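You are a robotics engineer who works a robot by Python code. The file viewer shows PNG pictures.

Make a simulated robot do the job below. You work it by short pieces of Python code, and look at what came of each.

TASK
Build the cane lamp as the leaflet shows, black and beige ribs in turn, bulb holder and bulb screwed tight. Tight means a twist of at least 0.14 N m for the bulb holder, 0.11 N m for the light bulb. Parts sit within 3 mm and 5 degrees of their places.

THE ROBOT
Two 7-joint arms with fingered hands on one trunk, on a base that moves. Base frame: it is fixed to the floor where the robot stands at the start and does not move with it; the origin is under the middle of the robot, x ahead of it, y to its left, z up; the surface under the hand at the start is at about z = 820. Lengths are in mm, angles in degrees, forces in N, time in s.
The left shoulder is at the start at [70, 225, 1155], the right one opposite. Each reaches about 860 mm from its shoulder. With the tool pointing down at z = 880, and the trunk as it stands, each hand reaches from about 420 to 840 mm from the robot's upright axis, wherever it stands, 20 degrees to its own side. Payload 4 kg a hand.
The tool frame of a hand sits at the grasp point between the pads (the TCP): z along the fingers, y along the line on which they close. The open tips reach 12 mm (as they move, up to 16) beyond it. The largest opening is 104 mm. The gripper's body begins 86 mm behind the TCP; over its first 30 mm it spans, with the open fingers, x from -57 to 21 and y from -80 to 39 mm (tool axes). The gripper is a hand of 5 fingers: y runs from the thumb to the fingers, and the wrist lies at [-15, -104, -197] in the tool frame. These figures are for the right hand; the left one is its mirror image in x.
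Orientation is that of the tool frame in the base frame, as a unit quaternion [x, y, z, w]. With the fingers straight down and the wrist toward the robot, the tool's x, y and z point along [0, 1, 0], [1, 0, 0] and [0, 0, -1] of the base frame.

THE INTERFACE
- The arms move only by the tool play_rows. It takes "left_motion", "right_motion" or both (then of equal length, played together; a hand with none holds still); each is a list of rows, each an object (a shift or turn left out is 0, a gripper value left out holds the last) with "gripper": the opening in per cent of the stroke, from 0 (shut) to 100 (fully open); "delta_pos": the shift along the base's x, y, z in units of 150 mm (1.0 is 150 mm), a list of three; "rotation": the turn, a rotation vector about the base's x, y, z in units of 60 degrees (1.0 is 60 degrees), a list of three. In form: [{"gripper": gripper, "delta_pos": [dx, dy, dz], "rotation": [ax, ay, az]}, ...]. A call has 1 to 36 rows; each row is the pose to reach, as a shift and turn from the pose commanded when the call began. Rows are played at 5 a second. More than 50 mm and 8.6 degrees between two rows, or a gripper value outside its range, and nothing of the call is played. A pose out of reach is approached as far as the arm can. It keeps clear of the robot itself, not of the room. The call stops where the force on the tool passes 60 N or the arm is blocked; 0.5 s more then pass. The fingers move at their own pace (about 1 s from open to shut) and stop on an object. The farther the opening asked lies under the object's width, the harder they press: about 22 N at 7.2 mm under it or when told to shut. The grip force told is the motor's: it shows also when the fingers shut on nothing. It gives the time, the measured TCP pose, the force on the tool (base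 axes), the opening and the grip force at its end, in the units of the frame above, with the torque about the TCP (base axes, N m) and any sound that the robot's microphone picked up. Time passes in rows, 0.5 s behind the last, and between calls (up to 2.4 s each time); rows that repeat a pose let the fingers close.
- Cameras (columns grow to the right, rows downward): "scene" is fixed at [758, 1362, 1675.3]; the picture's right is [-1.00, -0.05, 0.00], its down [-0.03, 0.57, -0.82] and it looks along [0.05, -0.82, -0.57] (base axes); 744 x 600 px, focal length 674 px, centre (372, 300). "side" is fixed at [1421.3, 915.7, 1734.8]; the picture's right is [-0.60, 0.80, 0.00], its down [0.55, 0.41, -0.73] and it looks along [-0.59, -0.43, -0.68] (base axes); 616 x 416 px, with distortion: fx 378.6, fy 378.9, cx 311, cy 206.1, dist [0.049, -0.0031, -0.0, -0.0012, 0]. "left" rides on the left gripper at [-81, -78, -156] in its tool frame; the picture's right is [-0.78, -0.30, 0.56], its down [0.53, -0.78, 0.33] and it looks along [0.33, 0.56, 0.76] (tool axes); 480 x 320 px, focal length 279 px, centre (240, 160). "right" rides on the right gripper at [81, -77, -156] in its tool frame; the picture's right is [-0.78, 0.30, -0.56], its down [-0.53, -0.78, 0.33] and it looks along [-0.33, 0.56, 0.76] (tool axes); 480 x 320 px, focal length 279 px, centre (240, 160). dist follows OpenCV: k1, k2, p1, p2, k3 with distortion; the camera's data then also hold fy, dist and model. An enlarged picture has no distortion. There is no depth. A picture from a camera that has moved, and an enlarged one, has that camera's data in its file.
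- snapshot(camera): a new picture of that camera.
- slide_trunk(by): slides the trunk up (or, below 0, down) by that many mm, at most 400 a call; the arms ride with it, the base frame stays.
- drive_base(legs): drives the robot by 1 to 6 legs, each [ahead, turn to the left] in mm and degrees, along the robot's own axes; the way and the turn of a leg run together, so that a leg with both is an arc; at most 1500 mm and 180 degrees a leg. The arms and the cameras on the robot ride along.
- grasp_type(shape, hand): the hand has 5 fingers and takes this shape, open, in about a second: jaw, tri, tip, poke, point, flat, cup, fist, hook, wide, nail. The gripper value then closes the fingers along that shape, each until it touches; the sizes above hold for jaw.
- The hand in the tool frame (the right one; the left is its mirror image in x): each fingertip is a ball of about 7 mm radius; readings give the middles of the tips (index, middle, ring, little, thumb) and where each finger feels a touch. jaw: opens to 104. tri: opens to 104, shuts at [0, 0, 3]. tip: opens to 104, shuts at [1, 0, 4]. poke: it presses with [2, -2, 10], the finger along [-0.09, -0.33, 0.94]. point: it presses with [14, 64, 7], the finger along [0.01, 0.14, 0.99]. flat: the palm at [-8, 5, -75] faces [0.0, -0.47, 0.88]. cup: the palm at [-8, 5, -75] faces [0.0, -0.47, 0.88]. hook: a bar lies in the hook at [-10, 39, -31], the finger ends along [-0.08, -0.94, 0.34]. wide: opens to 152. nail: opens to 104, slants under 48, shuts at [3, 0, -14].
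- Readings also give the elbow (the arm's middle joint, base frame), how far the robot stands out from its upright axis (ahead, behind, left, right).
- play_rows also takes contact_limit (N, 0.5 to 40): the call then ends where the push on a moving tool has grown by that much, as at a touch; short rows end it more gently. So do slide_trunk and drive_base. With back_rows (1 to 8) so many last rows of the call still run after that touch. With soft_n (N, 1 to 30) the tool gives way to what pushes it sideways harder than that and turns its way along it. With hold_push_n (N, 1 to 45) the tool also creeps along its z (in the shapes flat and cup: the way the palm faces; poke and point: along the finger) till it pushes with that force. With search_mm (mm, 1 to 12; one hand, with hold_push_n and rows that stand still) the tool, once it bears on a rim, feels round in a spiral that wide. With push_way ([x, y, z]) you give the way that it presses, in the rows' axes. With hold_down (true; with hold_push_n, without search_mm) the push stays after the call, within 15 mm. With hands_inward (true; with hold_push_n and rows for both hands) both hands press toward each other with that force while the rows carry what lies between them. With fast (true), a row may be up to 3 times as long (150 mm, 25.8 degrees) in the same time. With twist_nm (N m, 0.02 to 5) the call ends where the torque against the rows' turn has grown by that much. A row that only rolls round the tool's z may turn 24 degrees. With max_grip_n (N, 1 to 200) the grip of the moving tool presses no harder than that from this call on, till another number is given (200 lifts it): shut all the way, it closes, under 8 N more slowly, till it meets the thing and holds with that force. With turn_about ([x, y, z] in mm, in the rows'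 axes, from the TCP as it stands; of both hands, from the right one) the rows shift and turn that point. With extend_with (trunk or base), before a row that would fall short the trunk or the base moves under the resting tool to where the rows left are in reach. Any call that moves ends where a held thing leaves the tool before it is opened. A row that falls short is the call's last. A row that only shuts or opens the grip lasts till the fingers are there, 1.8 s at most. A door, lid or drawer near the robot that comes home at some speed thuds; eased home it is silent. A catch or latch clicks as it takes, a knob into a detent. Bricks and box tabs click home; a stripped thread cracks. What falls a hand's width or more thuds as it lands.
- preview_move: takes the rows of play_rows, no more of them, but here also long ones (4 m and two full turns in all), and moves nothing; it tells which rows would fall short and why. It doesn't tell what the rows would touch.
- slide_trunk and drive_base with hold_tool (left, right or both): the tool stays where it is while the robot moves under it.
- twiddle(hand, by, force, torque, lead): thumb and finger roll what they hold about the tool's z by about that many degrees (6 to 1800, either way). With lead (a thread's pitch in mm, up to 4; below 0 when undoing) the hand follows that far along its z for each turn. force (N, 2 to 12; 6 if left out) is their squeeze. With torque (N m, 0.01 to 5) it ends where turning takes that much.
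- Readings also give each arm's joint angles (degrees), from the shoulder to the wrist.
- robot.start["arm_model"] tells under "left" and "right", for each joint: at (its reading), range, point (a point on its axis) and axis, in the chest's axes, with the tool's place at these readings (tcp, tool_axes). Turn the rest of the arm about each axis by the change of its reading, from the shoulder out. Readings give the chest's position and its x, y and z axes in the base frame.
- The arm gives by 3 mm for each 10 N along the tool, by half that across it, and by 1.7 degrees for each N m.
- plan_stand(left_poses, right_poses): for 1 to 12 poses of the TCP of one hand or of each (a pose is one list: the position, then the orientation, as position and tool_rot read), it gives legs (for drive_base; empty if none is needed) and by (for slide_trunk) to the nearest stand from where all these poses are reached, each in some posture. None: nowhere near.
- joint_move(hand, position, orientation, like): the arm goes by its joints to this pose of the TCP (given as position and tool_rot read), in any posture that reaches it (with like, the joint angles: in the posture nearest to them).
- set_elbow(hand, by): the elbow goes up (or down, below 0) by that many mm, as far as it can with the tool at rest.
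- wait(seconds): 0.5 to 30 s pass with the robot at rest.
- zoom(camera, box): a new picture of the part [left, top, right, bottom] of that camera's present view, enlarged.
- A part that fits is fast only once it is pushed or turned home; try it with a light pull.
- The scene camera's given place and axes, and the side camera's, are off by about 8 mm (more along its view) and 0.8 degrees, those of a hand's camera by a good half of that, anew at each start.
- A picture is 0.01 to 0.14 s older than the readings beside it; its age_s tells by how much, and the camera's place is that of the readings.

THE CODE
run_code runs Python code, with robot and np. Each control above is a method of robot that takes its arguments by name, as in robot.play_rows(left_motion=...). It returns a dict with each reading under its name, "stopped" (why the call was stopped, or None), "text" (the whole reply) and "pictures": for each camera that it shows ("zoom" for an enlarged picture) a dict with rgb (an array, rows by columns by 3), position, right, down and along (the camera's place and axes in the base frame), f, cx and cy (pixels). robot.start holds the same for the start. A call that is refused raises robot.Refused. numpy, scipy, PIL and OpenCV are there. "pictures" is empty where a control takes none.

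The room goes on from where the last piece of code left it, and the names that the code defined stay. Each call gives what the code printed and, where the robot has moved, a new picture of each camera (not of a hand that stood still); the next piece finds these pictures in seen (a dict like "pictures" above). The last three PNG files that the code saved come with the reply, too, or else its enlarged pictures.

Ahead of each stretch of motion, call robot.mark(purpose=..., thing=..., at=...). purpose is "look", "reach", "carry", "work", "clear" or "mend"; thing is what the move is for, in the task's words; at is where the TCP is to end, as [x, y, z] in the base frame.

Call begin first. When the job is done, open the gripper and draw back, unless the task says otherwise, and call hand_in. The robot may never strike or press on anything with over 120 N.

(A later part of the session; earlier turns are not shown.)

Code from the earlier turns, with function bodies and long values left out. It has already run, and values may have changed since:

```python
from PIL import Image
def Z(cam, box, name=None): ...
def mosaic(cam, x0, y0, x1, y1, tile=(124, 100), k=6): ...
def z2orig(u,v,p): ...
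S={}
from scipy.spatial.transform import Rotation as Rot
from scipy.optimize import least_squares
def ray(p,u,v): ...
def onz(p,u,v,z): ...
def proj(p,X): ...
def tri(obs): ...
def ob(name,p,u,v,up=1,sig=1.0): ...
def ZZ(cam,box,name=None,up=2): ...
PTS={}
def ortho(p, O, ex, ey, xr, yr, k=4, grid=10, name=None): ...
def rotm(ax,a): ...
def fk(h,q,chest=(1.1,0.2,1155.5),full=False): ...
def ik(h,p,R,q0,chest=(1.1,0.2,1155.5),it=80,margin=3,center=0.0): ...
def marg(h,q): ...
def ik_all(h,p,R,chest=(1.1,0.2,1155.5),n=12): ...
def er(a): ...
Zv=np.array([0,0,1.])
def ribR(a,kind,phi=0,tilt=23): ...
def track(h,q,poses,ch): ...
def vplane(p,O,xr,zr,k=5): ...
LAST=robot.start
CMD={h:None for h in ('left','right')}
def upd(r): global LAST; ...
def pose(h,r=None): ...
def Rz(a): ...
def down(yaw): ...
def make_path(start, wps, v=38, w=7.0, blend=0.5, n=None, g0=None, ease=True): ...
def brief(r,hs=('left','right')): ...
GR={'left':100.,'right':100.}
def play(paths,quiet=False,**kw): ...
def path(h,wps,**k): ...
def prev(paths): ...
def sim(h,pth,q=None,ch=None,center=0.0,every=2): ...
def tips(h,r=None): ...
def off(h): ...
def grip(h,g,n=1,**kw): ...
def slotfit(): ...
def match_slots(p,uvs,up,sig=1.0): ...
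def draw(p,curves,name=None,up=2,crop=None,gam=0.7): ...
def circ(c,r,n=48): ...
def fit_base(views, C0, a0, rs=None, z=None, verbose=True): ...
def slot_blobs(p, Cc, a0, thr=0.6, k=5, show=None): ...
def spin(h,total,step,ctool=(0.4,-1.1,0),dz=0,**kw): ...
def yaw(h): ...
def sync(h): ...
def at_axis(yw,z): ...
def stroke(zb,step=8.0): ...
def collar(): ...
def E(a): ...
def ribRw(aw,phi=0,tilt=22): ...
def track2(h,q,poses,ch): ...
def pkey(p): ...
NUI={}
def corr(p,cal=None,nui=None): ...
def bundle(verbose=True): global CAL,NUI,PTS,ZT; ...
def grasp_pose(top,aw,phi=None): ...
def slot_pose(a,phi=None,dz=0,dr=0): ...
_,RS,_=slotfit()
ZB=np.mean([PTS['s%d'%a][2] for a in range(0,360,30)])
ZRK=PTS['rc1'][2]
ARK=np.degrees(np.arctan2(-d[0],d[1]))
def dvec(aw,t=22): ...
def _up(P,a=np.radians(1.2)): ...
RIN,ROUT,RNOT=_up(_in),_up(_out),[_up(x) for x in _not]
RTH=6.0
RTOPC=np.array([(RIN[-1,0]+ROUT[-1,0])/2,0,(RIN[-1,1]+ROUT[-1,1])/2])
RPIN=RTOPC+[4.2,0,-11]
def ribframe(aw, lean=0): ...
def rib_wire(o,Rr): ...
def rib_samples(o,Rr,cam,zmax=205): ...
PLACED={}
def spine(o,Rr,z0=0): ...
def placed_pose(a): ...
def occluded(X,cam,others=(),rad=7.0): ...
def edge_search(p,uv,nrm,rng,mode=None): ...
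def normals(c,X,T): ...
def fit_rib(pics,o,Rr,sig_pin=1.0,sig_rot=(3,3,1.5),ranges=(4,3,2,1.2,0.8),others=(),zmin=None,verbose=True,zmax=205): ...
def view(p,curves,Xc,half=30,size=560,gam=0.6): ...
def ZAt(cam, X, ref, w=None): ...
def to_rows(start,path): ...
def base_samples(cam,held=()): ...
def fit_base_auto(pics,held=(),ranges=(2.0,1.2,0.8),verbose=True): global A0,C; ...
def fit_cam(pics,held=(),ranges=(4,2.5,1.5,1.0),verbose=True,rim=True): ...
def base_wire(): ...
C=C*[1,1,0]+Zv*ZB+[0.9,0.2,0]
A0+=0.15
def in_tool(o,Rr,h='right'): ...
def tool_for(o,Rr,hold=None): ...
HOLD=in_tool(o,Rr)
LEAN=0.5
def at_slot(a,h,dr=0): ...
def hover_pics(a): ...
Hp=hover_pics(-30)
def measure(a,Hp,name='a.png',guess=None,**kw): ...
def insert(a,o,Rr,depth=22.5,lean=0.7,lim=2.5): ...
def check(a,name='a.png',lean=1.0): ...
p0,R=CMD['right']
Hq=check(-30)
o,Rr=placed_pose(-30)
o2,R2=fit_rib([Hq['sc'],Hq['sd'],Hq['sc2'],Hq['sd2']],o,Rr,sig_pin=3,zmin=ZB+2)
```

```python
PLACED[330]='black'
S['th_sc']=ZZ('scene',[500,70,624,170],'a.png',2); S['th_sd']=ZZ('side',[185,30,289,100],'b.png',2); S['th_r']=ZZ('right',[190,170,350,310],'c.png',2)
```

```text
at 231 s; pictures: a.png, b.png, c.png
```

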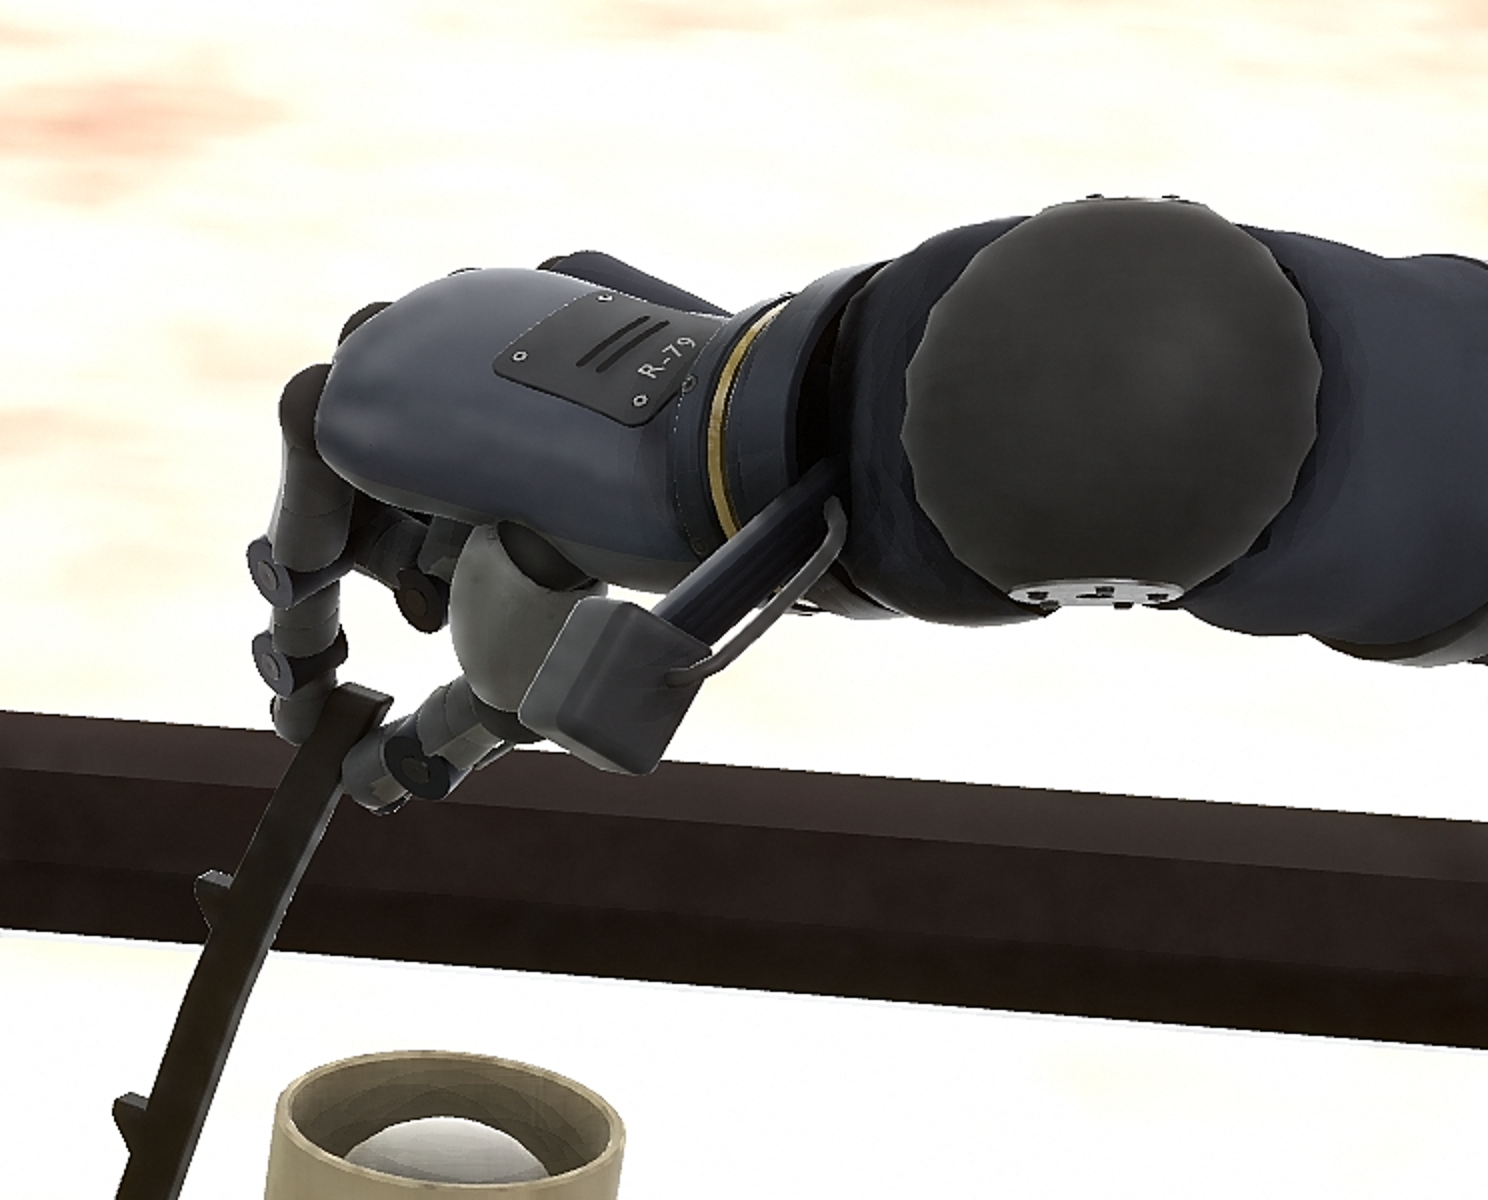

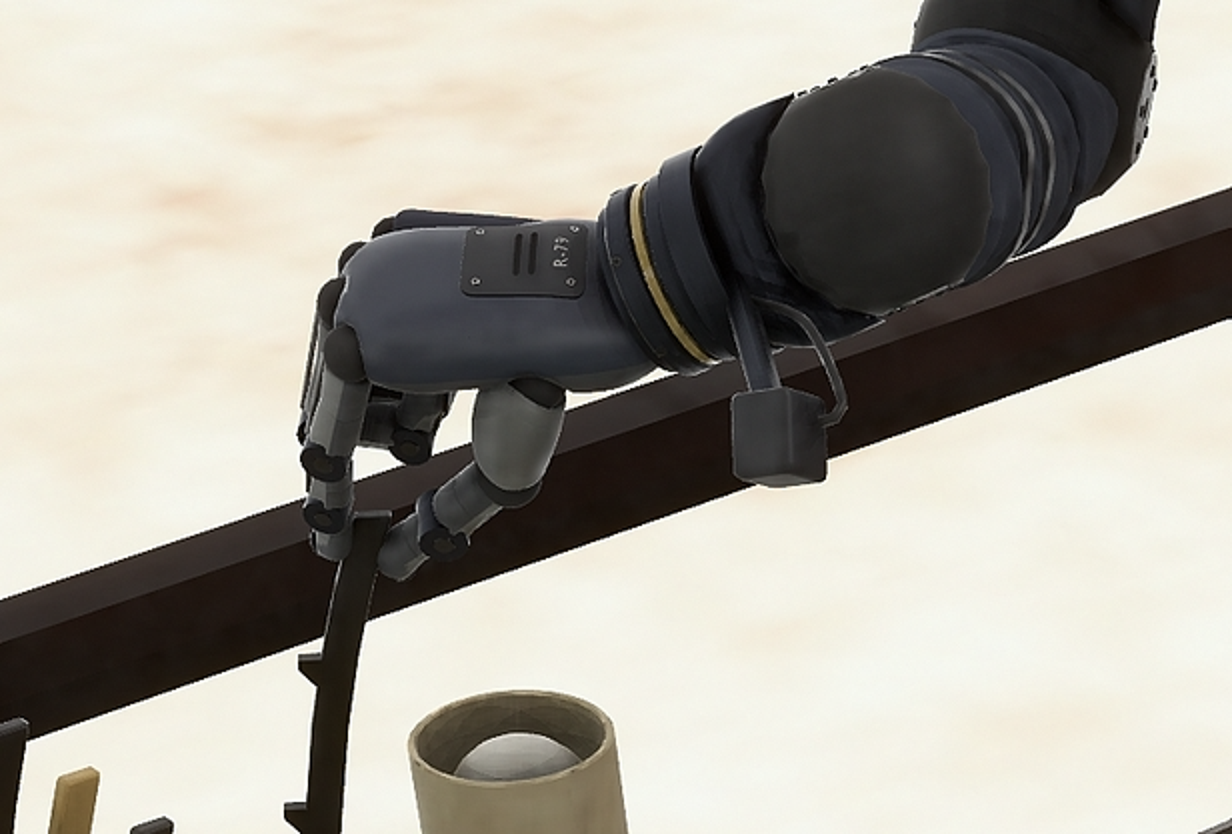

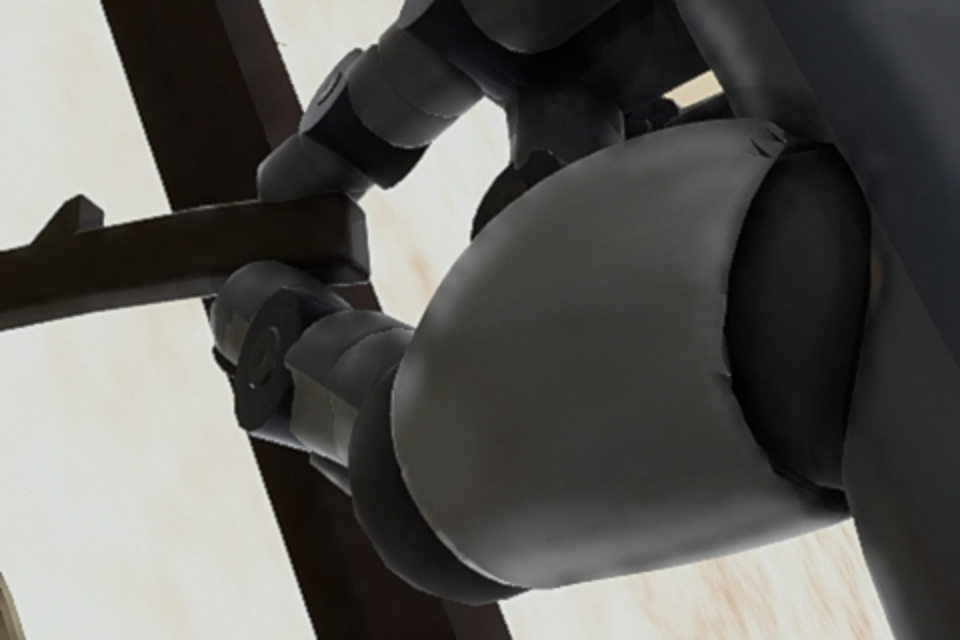

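```python
cs,cd,cr=corr(S['th_sc']),corr(S['th_sd']),corr(S['th_r']); p,R=pose('right')
IPe,e=tri([(cs,418/2,769/2),(cd,446/2,543/2),(cr,264/2,357/2)]); print('IP end',R.T@(IPe-p),e)
MCP,e=tri([(cs,510/2,698/2),(cd,513/2,480/2),(cr,462/2,480/2)]); print('MCP',R.T@(MCP-p),e)
DIP,e=tri([(cs,416/2,601/2),(cd,406/2,446/2)]); print('mid DIP end',R.T@(DIP-p),e)
TH=np.array([0,-14.2,2.2]); IPt=R.T@(IPe-p); MCt=R.T@(MCP-p)
print('pinch in tool',R.T@(o2+R2@RPIN-p),'top in tool',R.T@(o2+R2@RTOPC-p))
def ribcloud(a,lean=1.2):
    o,Rr=C*[1,1,0]+E(A0+a)*RS+Zv*(ZB-18.5),ribframe(A0+a,lean); P=[]
    for z in np.arange(190,227.8,1.5):
        for x in np.linspace(np.interp(z,RIN[:,1],RIN[:,0]),np.interp(z,ROUT[:,1],ROUT[:,0]),7):
            for y in (-3,0,3): P.append([x,y,z])
    return o+np.array(P)@Rr.T
def gaps(phi,tilt=28.5,depth=11,open_=0):
    o=C+E(A0)*RS-Zv*18.5; Rr=ribframe(A0,0.9); Rt=ribRw(A0,phi,tilt); pin=o+Rr@(RTOPC+np.array([0.38*depth,0,-depth])); p=pin-Rt@np.array([0.7,-2.2,2.8])
    sh=np.array([0,-open_,0]); ipc=IPt*[0,1,1]+[1.5,0,0]
    parts={'tip':[(TH+sh+(ipc-TH)*u,7.5) for u in np.linspace(0,1,5)],'ipend':[(ipc+sh*0.9+[x,0,0],7.0) for x in (-4,0,4)]+[(IPt+sh*0.9+7*np.array([0,np.cos(t),np.sin(t)]),1.0) for t in np.linspace(0,6.28,12)],'prox':[(ipc+sh*0.7+(MCt-ipc)*u,8.5) for u in np.linspace(0,1,5)],'mcp':[(MCt+sh*0.5,12)]}
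    out={}
    for k,v in parts.items():
        best=(99,0)
        for a in range(30,360,30):
            cl=ribcloud(a)
            for q,rad in v:
                d=np.linalg.norm(cl-(p+Rt@q),axis=1).min()-rad
                if d<best[0]: best=(round(float(d),1),a)
        out[k]=best
    return out
for phi in (-20,-14,-8,0):
    for dep in (11,8.5): print(phi,dep,gaps(phi,depth=dep),'open',gaps(phi,depth=dep,open_=7))
```

```text
IP end [ 10.3  -23.97 -17.92] [array([-1.1, -0.4]), array([0.4, 0.6]), array([1.8, 1.2])]
MCP [  6.21 -35.2  -50.85] [array([ 4.2, -0.8]), array([-0.2, -0.4]), array([-7.2, -7.1])]
mid DIP end [ -2.88  -1.56 -39.24] [array([ 0.3, -0.8]), array([0.1, 0.5])]
pinch in tool [ 2.33 -2.1   4.17] top in tool [-1.26 -0.84 -6.98]
-20 11 {'tip': (4.8, 30), 'ipend': (3.7, 30), 'prox': (5.1, 120), 'mcp': (4.6, 120)} open {'tip': (8.9, 330), 'ipend': (7.2, 60), 'prox': (2.0, 120), 'mcp': (2.9, 120)}
-20 8.5 {'tip': (4.5, 30), 'ipend': (3.9, 30), 'prox': (6.4, 90), 'mcp': (7.1, 120)} open {'tip': (8.6, 330), 'ipend': (7.0, 60), 'prox': (4.0, 120), 'mcp': (5.4, 120)}
-14 11 {'tip': (5.5, 30), 'ipend': (4.4, 30), 'prox': (7.4, 30), 'mcp': (7.1, 120)} open {'tip': (8.9, 330), 'ipend': (8.9, 60), 'prox': (5.2, 120), 'mcp': (5.3, 120)}
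-14 8.5 {'tip': (5.3, 30), 'ipend': (5.1, 30), 'prox': (7.9, 30), 'mcp': (9.4, 120)} open {'tip': (8.6, 330), 'ipend': (8.9, 60), 'prox': (7.0, 120), 'mcp': (7.8, 120)}
-8 11 {'tip': (6.0, 330), 'ipend': (5.7, 30), 'prox': (8.6, 30), 'mcp': (9.7, 150)} open {'tip': (8.8, 330), 'ipend': (10.7, 60), 'prox': (8.0, 150), 'mcp': (7.2, 150)}
-8 8.5 {'tip': (5.5, 330), 'ipend': (6.4, 30), 'prox': (9.2, 30), 'mcp': (11.7, 150)} open {'tip': (8.5, 330), 'ipend': (10.7, 60), 'prox': (9.3, 150), 'mcp': (9.4, 150)}
0 11 {'tip': (5.9, 330), 'ipend': (7.5, 30), 'prox': (10.1, 30), 'mcp': (12.1, 150)} open {'tip': (8.7, 330), 'ipend': (12.6, 30), 'prox': (10.5, 150), 'mcp': (9.4, 150)}
0 8.5 {'tip': (5.5, 330), 'ipend': (7.8, 30), 'prox': (10.8, 30), 'mcp': (13.9, 150)} open {'tip': (8.4, 330), 'ipend': (13.1, 30), 'prox': (11.7, 150), 'mcp': (11.4, 150)}
at 231 s; pictures: none, as the robot has not moved
```

```python
TILT=28.0; PHI=-14; PINCH=np.array([0.7,-2.0,2.8]); DEPTH=10.0
RACK={n:PTS[n].copy() for n in ['N%d'%i for i in range(6)]+['F%d'%i for i in range(6)]}; del RACK['N4']
RPIN=RTOPC+np.array([0.38*DEPTH,0,-DEPTH])
def rack_pose(n): Rr=ribframe(ARK,1.2); return RACK[n]-Rr@RTOPC,Rr
def placed_pose(a): return C*[1,1,0]+E(A0+a)*(RS+0.2)+Zv*(ZB-18.7),ribframe(A0+a,1.2)
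def grasp_for(o,Rr,phi=None):
    R=ribRw(ARK,PHI if phi is None else phi,TILT); return o+Rr@RPIN-R@PINCH,R
def reach_ok(paths):
    h,pl=list(paths.items())[0]; pl2=pl if len(pl)<=36 else [pl[int(i)] for i in np.linspace(0,len(pl)-1,36)]
    t=robot.preview_move(**{h+'_motion':to_rows(CMD[h],pl2)})['text'].split('\n')[0]
    if not t.startswith('every'): print('PREVIEW',len(pl),t)
    return t.startswith('every')
def release(a):
    robot.mark(purpose='clear',thing='rib',at=[float(x) for x in CMD['right'][0]+Zv*55])
    GR['right']=5.
    return play({'right':[(CMD['right'][0],CMD['right'][1],17.)]},quiet=True)
def back_path(a,n,phi=None):
    p0,R0_=CMD['right']; pg,Rg=grasp_for(*rack_pose(n),phi); pre=pg-dvec(ARK)*38
    up1=p0-dvec(A0+a,15)*38; up2=up1+Zv*22; hi=pre-dvec(ARK)*10+Zv*22; hi[2]=max(hi[2],up2[2]-8)
    w=[(up1,R0_,17),(up2,R0_,22)]
    k=int(abs(a)//50)
    for i in range(1,k+1):
        u=i/(k+1); w.append((up2+(hi-up2)*u**1.5,Rz(-(a+A0-ARK)*u)@R0_,30))
    w+=[(hi,Rg,36),(pre,Rg,36)]
    return path('right',w,v=28,w=7.5,blend=0.45)
def rack_look(n):
    o,Rr=rack_pose(n); ref=ZZ('right',[0,0,480,320])
    pics=[ZAt('right',o+Rr@RTOPC-Zv*60,ref,240),ZZ('scene',[400,100,525,201]),ZZ('side',[130,72,234,142])]
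    oth=[spine(*rack_pose(m),20) for m in RACK if m!=n]
    o2,R2=fit_rib(pics,o,Rr,sig_pin=2,sig_rot=(0.6,0.6,0.5),ranges=(3,2,1.2,0.8),others=oth,zmin=ZRK+3,zmax=224,verbose=False)
    d=ribframe(ARK).T@(o2+R2@RPIN-o-Rr@RPIN); print(n,'pinch point off by (radial,tang,z)',d)
    cv=[(w,(0,255,255)) for w in rib_wire(o,Rr)]
    return d,np.hstack([view(p,cv,o+Rr@RTOPC-Zv*25,45,400) for p in pics])
def go_next(a,n,colour,phi=None):
    r=release(a)
    pg,Rg=grasp_for(*rack_pose(n),phi)
    robot.mark(purpose='reach',thing=colour+' rib',at=[float(x) for x in pg])
    pl=back_path(a,n,phi)
    if not reach_ok({'right':pl}): return None
    r=play({'right':pl})
    d,im=rack_look(n); Image.fromarray(im).save('b.png')
    return d
CMD['right']=(CMD['right'][0]+np.array([-0.9,0,0.3]),CMD['right'][1])
d=go_next(-30,'N2','black')
Hq=check(-30,lean=1.2)
```

```text
t236.4 right [ 611.4 -265.7 1082.8] err [-0.03 -0.49  0.41] [-0.1   0.32  0.17] F [0.2, 0.4, 0.8] M [-0.01, -0.01, -0.03] w 33.0 gf 0.1 q [ 15  22 -25 103 -25 -64  42] elb [ 169 -335 1133]
    right joints allow a turn about the tool's z of: [80.0, -250.0]
N2 pinch point off by (radial,tang,z) [ 1.18 -0.36 -4.32]
at 236 s; pictures: scene, right, side, b.png, a.png
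```

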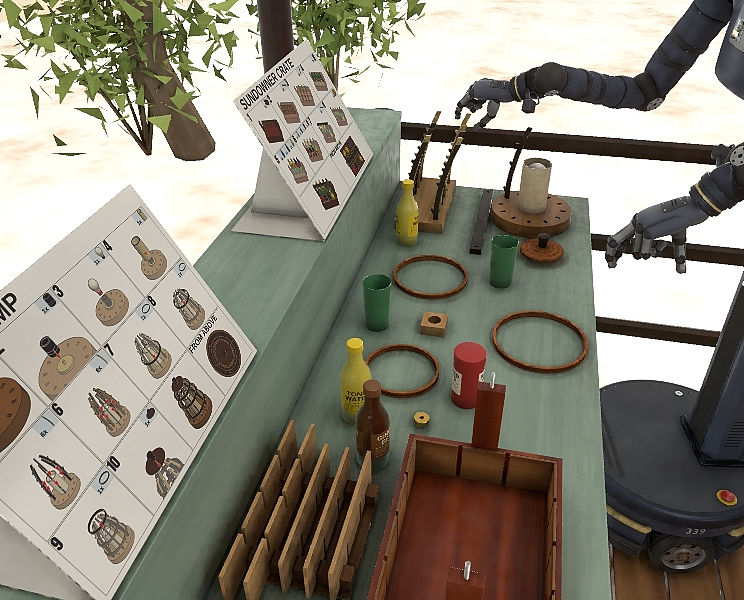

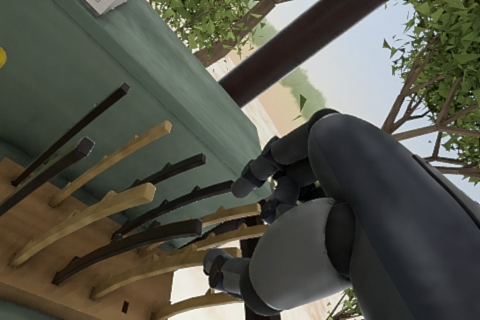

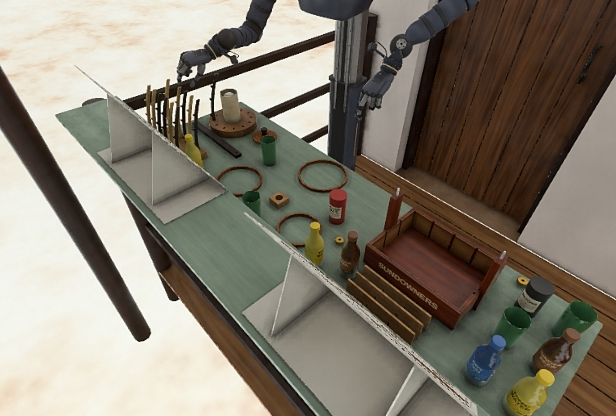

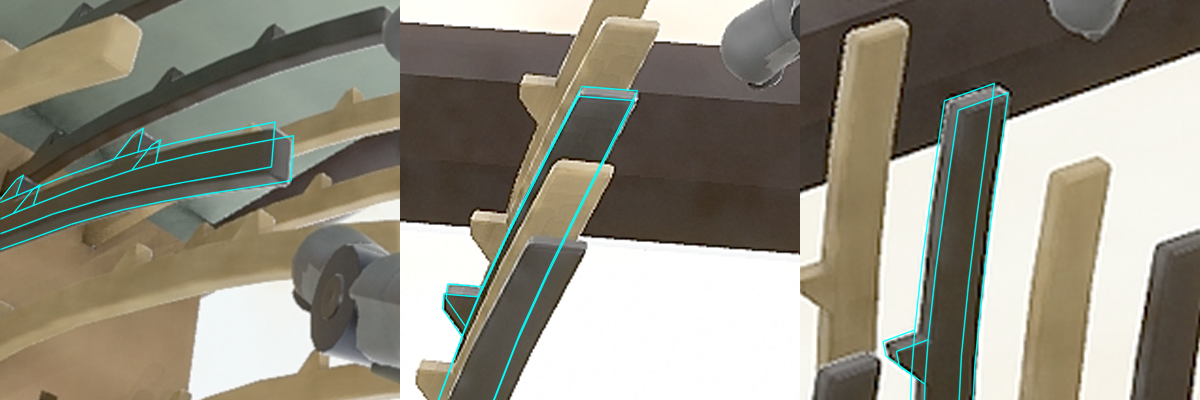

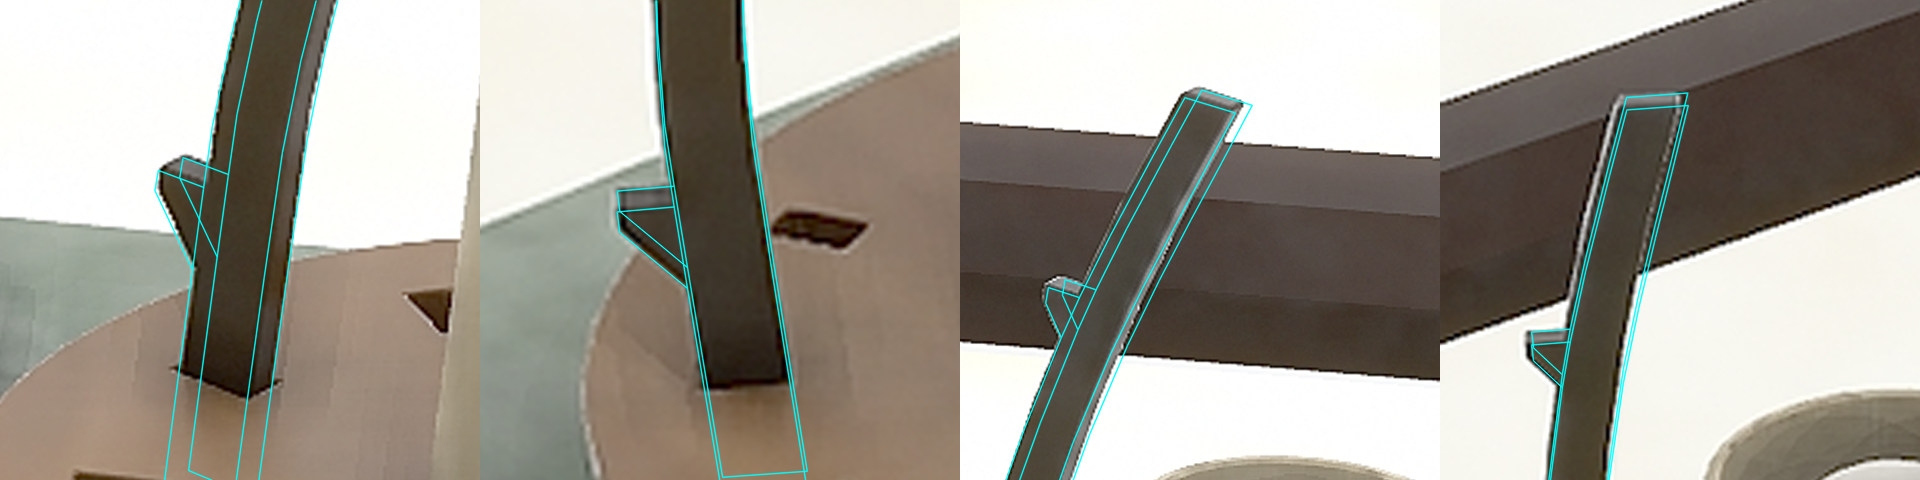

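```python
def carry_path(a,n,o,Rr):
    ex,ey=E(ARK),E(ARK+90)
    w=[tool_for(o+Zv*34,Rr)]
    rel=o-C; lat=rel@ey
    out=C*[1,1,0]+ex*185+ey*lat+Zv*(ZB+32)
    w.append(tool_for(o*[1,1,0]-ex*12+Zv*(ZB+30),Rr)); w.append(tool_for(out,Rr))
    pol=np.degrees(np.arctan2(lat,185))+ARK-A0
    sg=np.sign(a-pol); angs=[]
    b=pol+sg*28
    while sg*(a-b)>14: angs.append(b); b+=sg*30
    for i,b in enumerate(angs):
        yw=b if (i>0 or abs(b)<20 or len(angs)==1 and False) else b*0.75
        w.append(tool_for(C+E(A0+b)*(RS+(52 if i==0 else 38))+Zv*32,ribframe(A0+yw,LEAN)))
    w+=[at_slot(a,27,24),at_slot(a,10)]
    lift=make_path(CMD['right'],[w[0]],v=10,n=5)
    lift=[(CMD['right'][0]+(w[0][0]-CMD['right'][0])*u,w[0][1],None) for u in (0.08,0.27,0.5,0.75)]
    rest=make_path((lift[-1][0],lift[-1][1]),w[1:],v=24,w=7.3,blend=0.48)
    return lift+rest
def path_gap(pl,n):
    obs=[spine(*placed_pose(a),20) for a in PLACED]+[spine(*rack_pose(m),20) for m in RACK if m!=n]
    Sx=np.vstack(obs); g=99;gt=99
    for p,R,_ in pl:
        sp=spine(p+R@HOLD[0],R@HOLD[1]); g=min(g,np.linalg.norm(sp[:,None]-Sx[None],axis=2).min())
        low=sp[sp[:,2]<ZB+130]
        if len(low): gt=min(gt,np.linalg.norm(low[:,:2]-C[:2],axis=1).min()-36)
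    return g,gt
def pick_carry(n,a,colour,phi=None,shift=np.zeros(3)):
    global HOLD,Hp
    o,Rr=rack_pose(n); o=o+shift; pg,Rg=grasp_for(o,Rr,phi)
    r=play({'right':path('right',[(pg,Rg,34)],v=13)},quiet=True)
    r=grip('right',0,1,max_grip_n=12,quiet=True); t=r.get('right_touch'); print('touch',t,'w',r['right_grip_width'],'F',r['right_wrist_force'],'err',off('right'))
    if not t or t[0] is None or t[4] is None or not (9<t[0][1]-t[4][1]<15): print('BAD GRIP'); return None
    HOLD=(Rg.T@(o-pg),Rg.T@Rr)
    robot.mark(purpose='carry',thing=colour+' rib',at=[float(x) for x in at_slot(a,-19)[0]])
    pl=carry_path(a,n,o,Rr); g=path_gap(pl,n); print('rows',len(pl),'gaps',g)
    if g[0]<14 or g[1]<15 or not reach_ok({'right':pl}): return None
    del RACK[n]
    r=play({'right':pl})
    if r.get('stopped'): return None
    Hp=hover_pics(a)
    # first from the hand camera alone, with a wide search
    p,R=pose('right'); o,Rr=fit_rib([Hp['rw']],p+R@HOLD[0],R@HOLD[1],sig_pin=0.7,ranges=(9,6,4,2,1),zmin=ZB+1)
    return measure(a,Hp,guess=(o,Rr))
res=pick_carry('N2',30,'black')
```

```text
touch None w 3.3 F [0.0, -0.2, 0.9] err [ 0.76 -0.56 -0.95]
BAD GRIP
at 240 s; pictures: scene, right, side
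```

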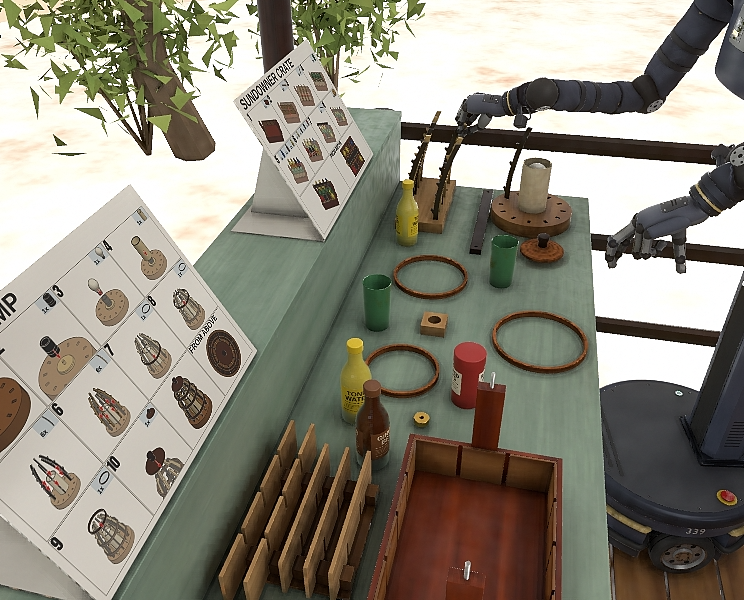

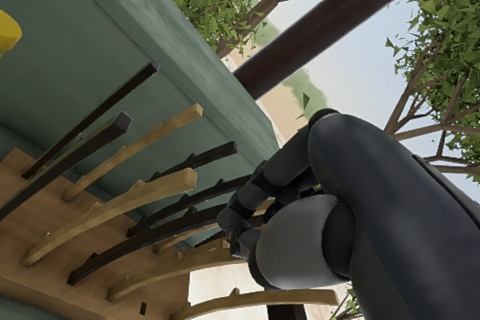

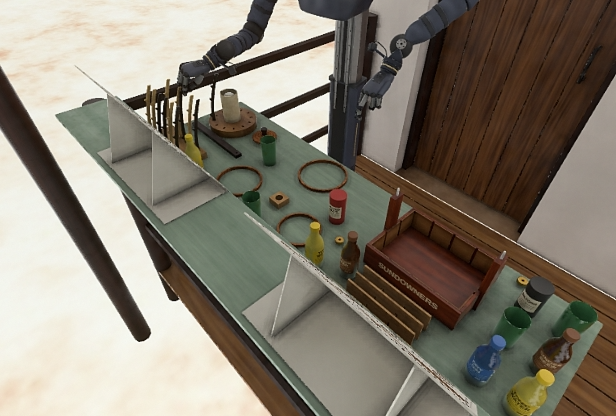

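```python
print(LAST['text'].split('right_position')[1])
S['m_r']=ZZ('right',[170,170,320,280],'a.png',2); S['m_sc']=ZZ('scene',[420,80,544,180],'b.png',2); S['m_sd']=ZZ('side',[140,50,244,120],'c.png',2)
```

```text
: [626.2, -268.3, 1046.2]
right_tool_rot: [0.757, 0.596, 0.06, 0.259]
right_wrist_force: [0.0, -0.2, 0.9]
right_mean force: [0.35, 0.01, 0.12]
right_moment: [-0.02, 0.0, -0.01]
right_grip_width: 3.3
right_grasp_force: 12.0
right_shape: tip
right_fingertips: [[9.9, -2.6, 2.1], [-8.3, -4.1, -53.1], [-25.1, -6.9, -61.2], [-35.6, -7.2, -65.8], [-0.8, -4.8, 1.3]]
right_joint angles: [15.3, 20.0, -25.1, 95.3, -28.5, -58.3, 45.7]
right_elbow: [169.0, -332.3, 1131.5]
right joints allow a turn about the tool's z of: [90.0, -240.0]
trunk travel left (down, up): [-924.0, 16.0]
robot x, y, heading: [-0.7, 0.4, -0.3]
stands out: [648.0, 270.0, 621.0, 403.0]
chest position: [-0.2, -0.6, 1429.5]
chest axes: [[1.0, 0.0, 0.0], [0.0, 1.0, -0.0002], [0.0, 0.0002, 1.0]]
at 240 s; pictures: a.png, b.png, c.png
```

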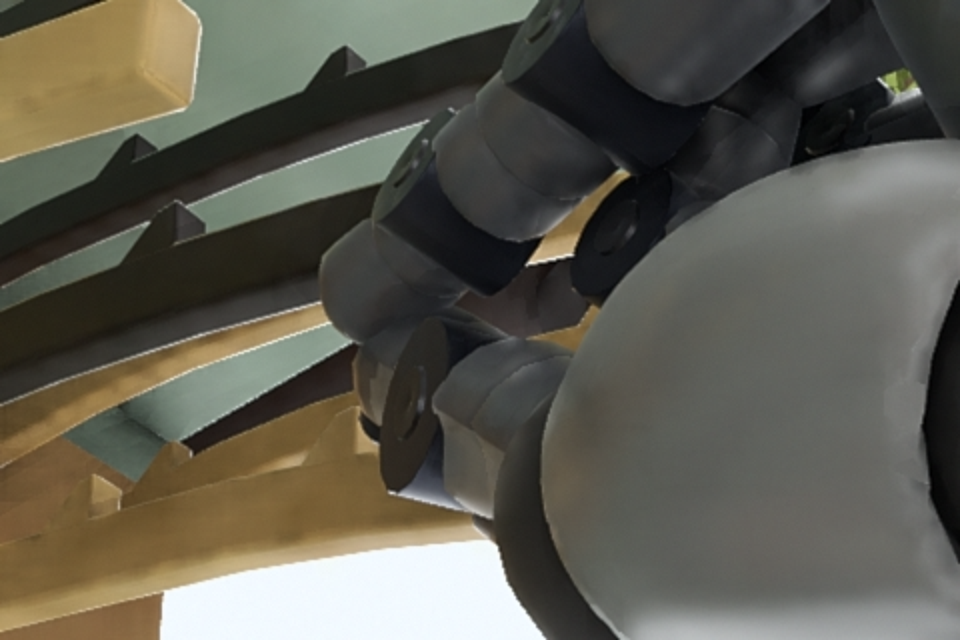

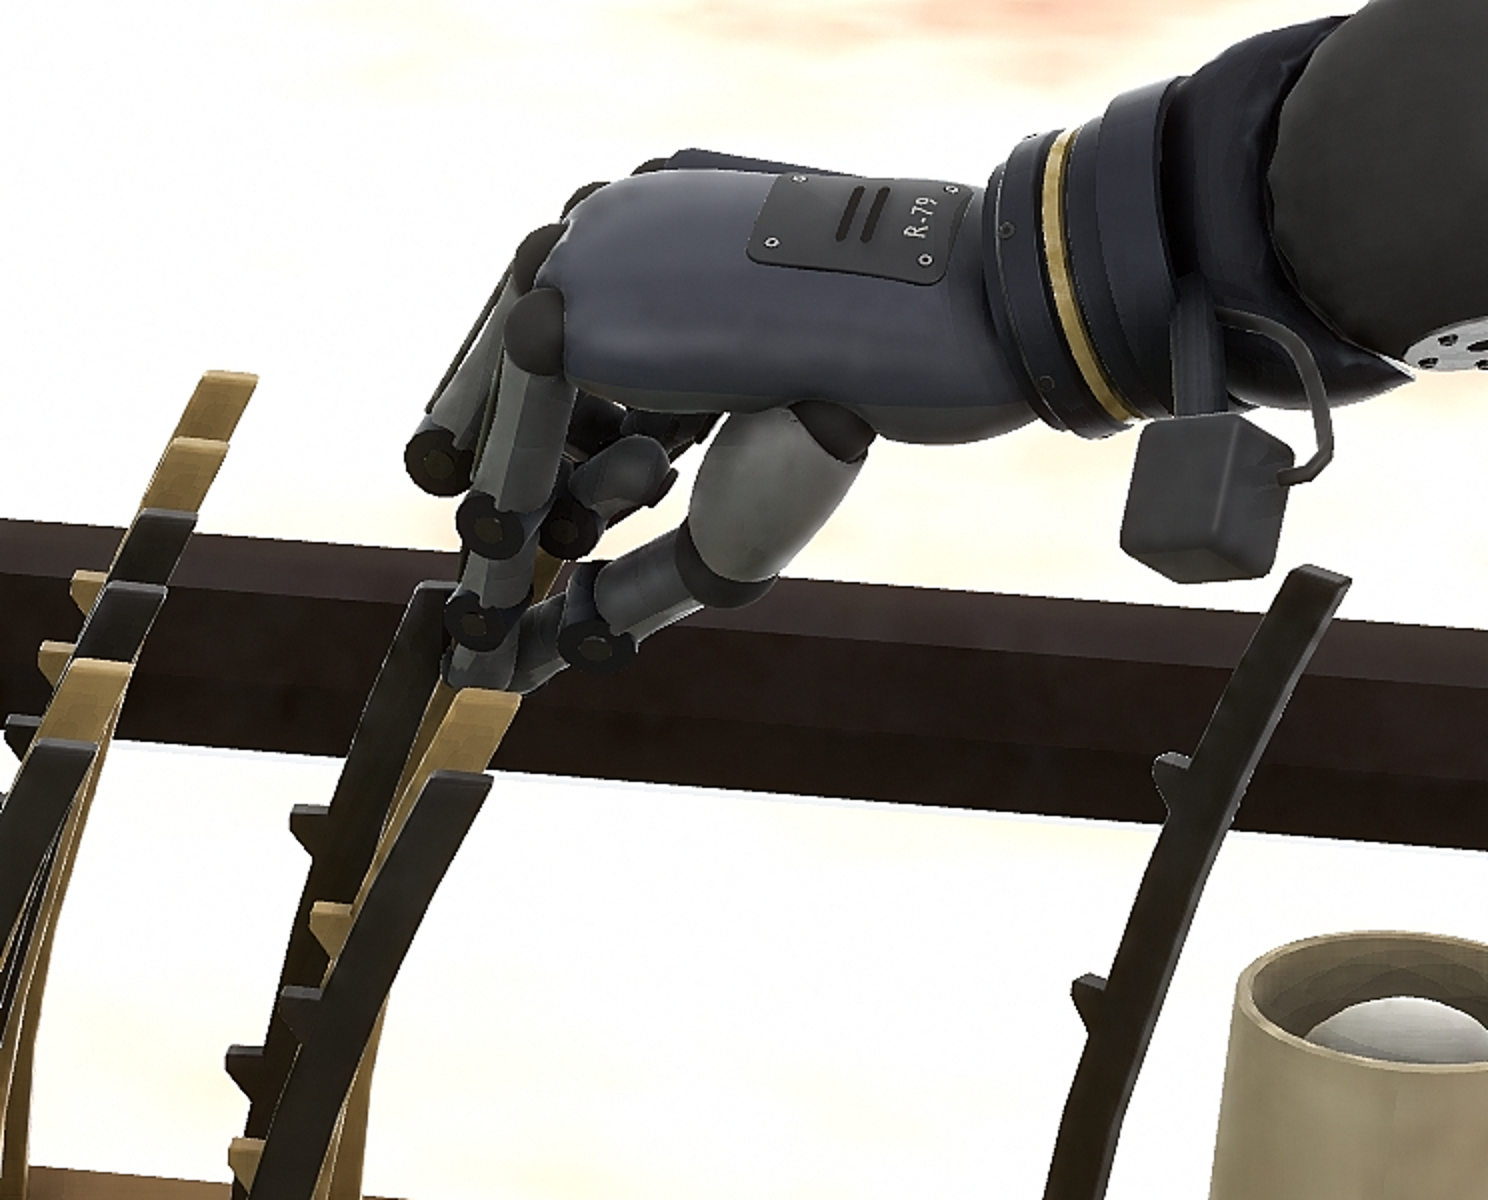

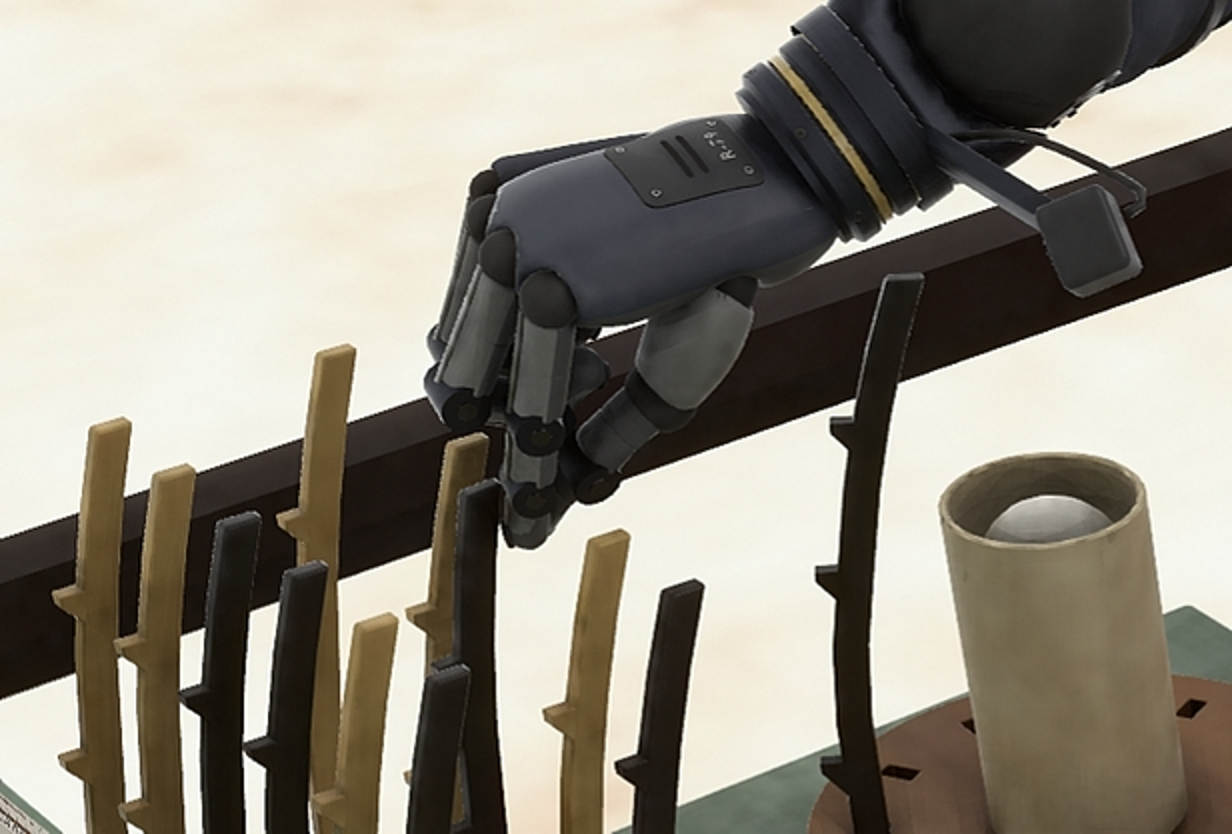

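```python
def top_samples(o,Rr,cam):
    # edges of the flat top face that lie on the outline, and the notch tips
    cl=Rr.T@(cam-o); s=np.sign(cl[1]); zt=RTOPC[2]; P=[];T=[]
    for x in np.linspace(-3.5,3.5,5): P.append([RTOPC[0]+x,-s*(RTH/2-0.4),zt-0.15+x*0.02]); T.append([1,0,0.02])
    sx=-np.sign(cl[0]-RTOPC[0])
    if sx>0:
        for y in np.linspace(-1.5,1.5,3): P.append([RTOPC[0]+5.9,y,zt-0.1]); T.append([0,1,0])
    return np.array(P),np.array(T)
def fit_cam_ribs(pics,poses,ranges=(3,2,1.2,0.8),hand=True,skip=()):
    key=pkey(pics[0]); x=np.zeros(6)
    for rg in ranges:
        data=[]
        for p in pics:
            c=corr(p,nui={key:x}); Xs=[];Ts=[]
            for i,(o,Rr) in enumerate(poses):
                if i in skip: continue
                P,T=rib_samples(o,Rr,c['position'],224); P2,T2=top_samples(o,Rr,c['position']); P=np.vstack([P,P2,P2]);T=np.vstack([T,T2,T2]); X=o+P@Rr.T
                k=(X[:,2]>ZRK+25)&~occluded(X,c['position'],[spine(*q,20) for j,q in enumerate(poses) if j!=i])
                cc=(X-c['position']); u0=240+278.9*(cc@c['right'])/(cc@c['along']); v0=160+278.9*(cc@c['down'])/(cc@c['along'])
                k&=~((u0>222)&(v0>150))&~((u0>195)&(v0>240))
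                Xs.append(X[k]);Ts.append((T@Rr.T)[k])
            X=np.vstack(Xs);T=np.vstack(Ts); uv,n=normals(c,X,T); dep=(X-c['position'])@c['along']; sc=c['f']/np.median(dep)
            s,w=edge_search(p,uv,n,max(1.8,rg*sc)); data.append((p,X,uv+n*s[:,None],n,w,c['f']/dep))
        f=lambda x:np.concatenate([((proj(corr(p,nui={key:x}),X)-tg)*n).sum(1)/sc*w/0.3 for p,X,tg,n,w,sc in data]+[2*x/np.array([1.5,1.5,1.5,.25,.25,.25])])
        s=least_squares(f,x,loss='cauchy'); x=s.x
    NUI[key]=x
    return x,np.median(np.abs(s.fun[np.abs(s.fun)>1e-9]))*0.3
def cam_frame(p,X):
    c=corr(p); return np.array([(X-c['position'])@c[k] for k in ('right','down','along')])
Mc=np.array([[-0.78,0.30,-0.56],[-0.53,-0.78,0.33],[-0.33,0.56,0.76]]).T  # camera axes in the tool frame (rounded)
S['m_rf']=ZZ('right',[0,60,330,320])
poses=[rack_pose(m) for m in RACK]; nm=list(RACK)
print(fit_cam_ribs([S['m_rf']],poses,skip=[nm.index('N2')]))
o,Rr=rack_pose('N2'); a2=cam_frame(S['m_rf'],o+Rr@RPIN)
p,R=pose('right'); c=corr(S['m_rf']); Rc=np.stack([c[k] for k in ('right','down','along')],1); print('cam in tool',R.T@(c['position']-p))
Mc=R.T@Rc
# the first, good grip
RACK['N4']=PTS['N4']; poses1=[rack_pose(m) for m in RACK]; o1,R1=rack_pose('N4'); del RACK['N4']
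print(fit_cam_ribs([S['r_p2']],poses1))
a1=cam_frame(S['r_p2'],o1+R1@(RTOPC+[4.2,0,-11]))
print('pinch point, camera frame: first',a1,'now',a2,'difference in tool axes',Mc@(a2-a1))
cv=[(w,(0,255,255)) for q in poses for w in rib_wire(*q)]
Image.fromarray(np.hstack([draw(S['m_rf'],cv,up=2),draw(S['r_p2'],[(w,(0,255,255)) for q in poses1 for w in rib_wire(*q)],up=2)])).save('a.png')
```

```text
(array([ 0.06, -0.78, -0.32,  0.09,  0.03,  0.03]), np.float64(0.15414350656469908))
cam in tool [  74.31  -68.93 -149.  ]
(array([-0.56, -0.94, -0.12,  0.08, -0.02,  0.14]), np.float64(0.15372633686067189))
pinch point, camera frame: first [ -5.66  38.66 178.39] now [ -6.2   38.48 175.99] difference in tool axes [ 1.29 -1.36 -1.59]
at 240 s; pictures: a.png
```

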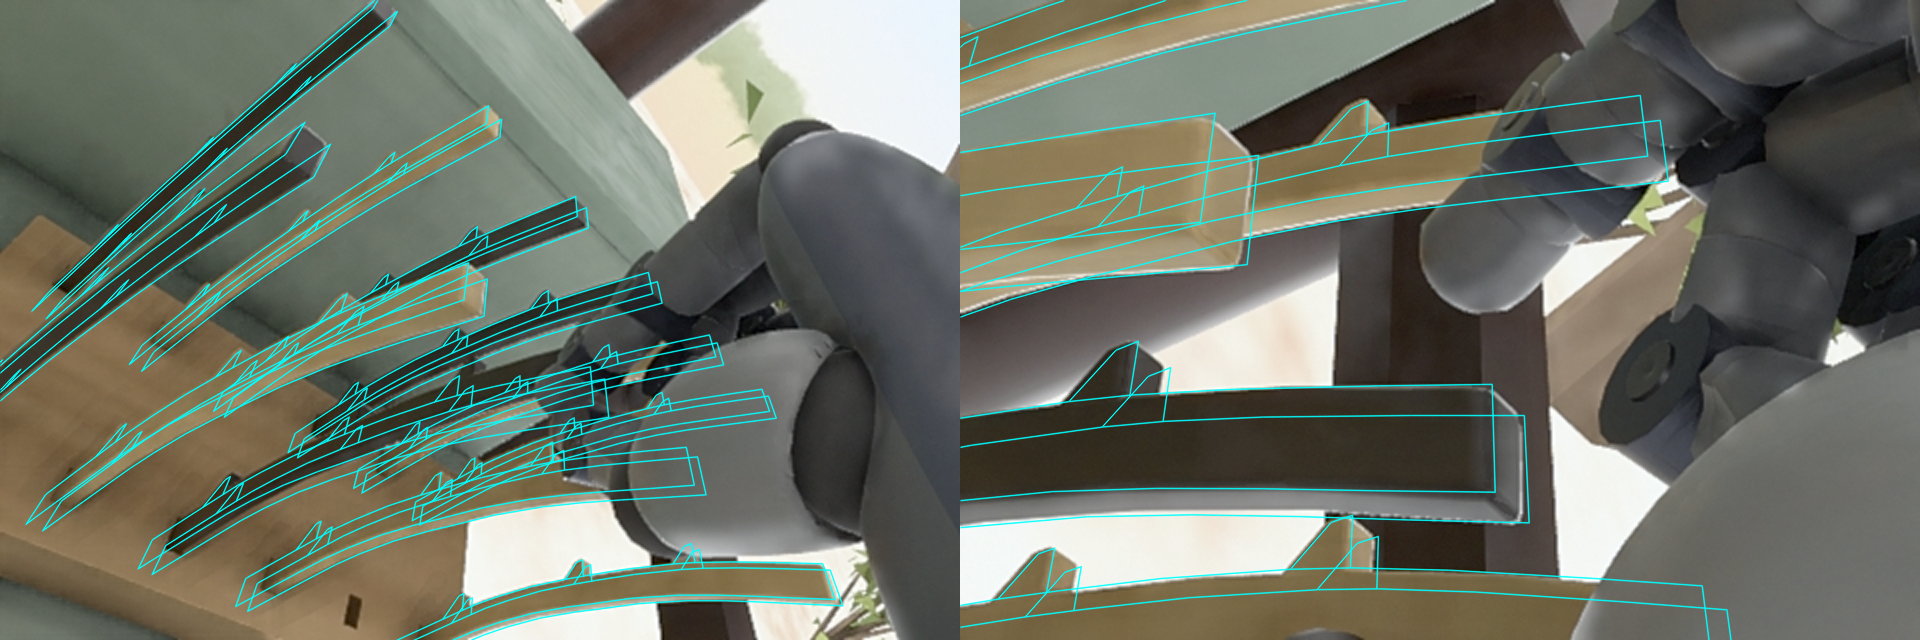

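```python
X,e=tri([(corr(S['m_sc']),438/2,586/2),(corr(S['m_sd']),479/2,487/2)]); print(X,e,'rel',ribframe(ARK).T@(X-RACK['N2']),'in tool',R.T@(X-p))
X2,e=tri([(corr(S['m_sc']),305/2,808/2),(corr(S['m_sd']),440/2,664/2),(corr(S['m_r']),183/2,221/2)]); o,Rr=rack_pose('N2'); print(X2,e,ribframe(ARK).T@(X2-(o+Rr@np.array([RNOT[2][2:,0].mean(),0,RNOT[2][2,1]]))))
```

```text
[ 637.1  -273.83 1057.71] [array([ 0.2, -0.5]), array([0.1, 0.4])] rel [16.97 -3.93  4.13] in tool [-4.61 15.7  -3.75]
[ 662.51 -279.1  1005.51] [array([-1.4,  1.3]), array([ 1. , -0.2]), array([ 2.7, -0. ])] [13.26 -4.61  0.91]
at 240 s; pictures: none, as the robot has not moved
```

```python
A=[tri([(corr(S['sc_p2']),*a),(corr(S['s_p2']),b[0]/2,b[1]/2)]) for a,b in zip([(393,83),(374,121),(451,121),(466,82)],[(584,75),(616,124),(708,96),(672,44)])]
Bq=[tri([(corr(S['m_sc']),a[0]/2,a[1]/2),(corr(S['m_sd']),b[0]/2,b[1]/2)]) for a,b in zip([(801,178),(771,242),(925,259),(951,189)],[(620,149),(656,193),(749,170),(712,124)])]
pg1,Rg1=np.array([609.18,-353.59,1046.33]),ribRw(ARK,-20,22)
pg2,Rg2=CMD['right']
for (X1,e1),(X2,e2) in zip(A,Bq): print(Rg1.T@(X1-pg1),Rg2.T@(X2-pg2),e1,e2)
S['m_r2']=ZZ('right',[100,40,280,210],'a.png',2)
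for k,pg,Rg in (('r_p2',pg1,Rg1),('m_rf',pg2,Rg2)):
    c=corr(S[k]); print(k,'camera in commanded tool frame',Rg.T@(c['position']-pg))
```

```text
[ -24.78   -1.04 -113.71] [ -25.93   -0.68 -113.6 ] [array([-0.1,  0.2]), array([-0. , -0.2])] [array([-0.1,  0.3]), array([-0. , -0.2])]
[   1.71    0.31 -114.15] [  -0.53   -0.29 -113.78] [array([ 0.5, -1.6]), array([0.2, 1.1])] [array([-0.1,  0.4]), array([-0. , -0.3])]
[  -0.3   -27.84 -127.92] [  -0.55  -27.38 -128.32] [array([-0.1,  0.4]), array([-0. , -0.3])] [array([-0.2,  0.6]), array([-0.1, -0.4])]
[ -26.4   -27.64 -128.12] [ -25.14  -26.61 -129.3 ] [array([-0.2,  0.7]), array([-0.1, -0.5])] [array([-0.2,  0.6]), array([-0.1, -0.4])]
r_p2 camera in commanded tool frame [  75.78  -67.84 -148.47]
m_rf camera in commanded tool frame [  74.37  -68.17 -147.82]
at 240 s; pictures: a.png
```

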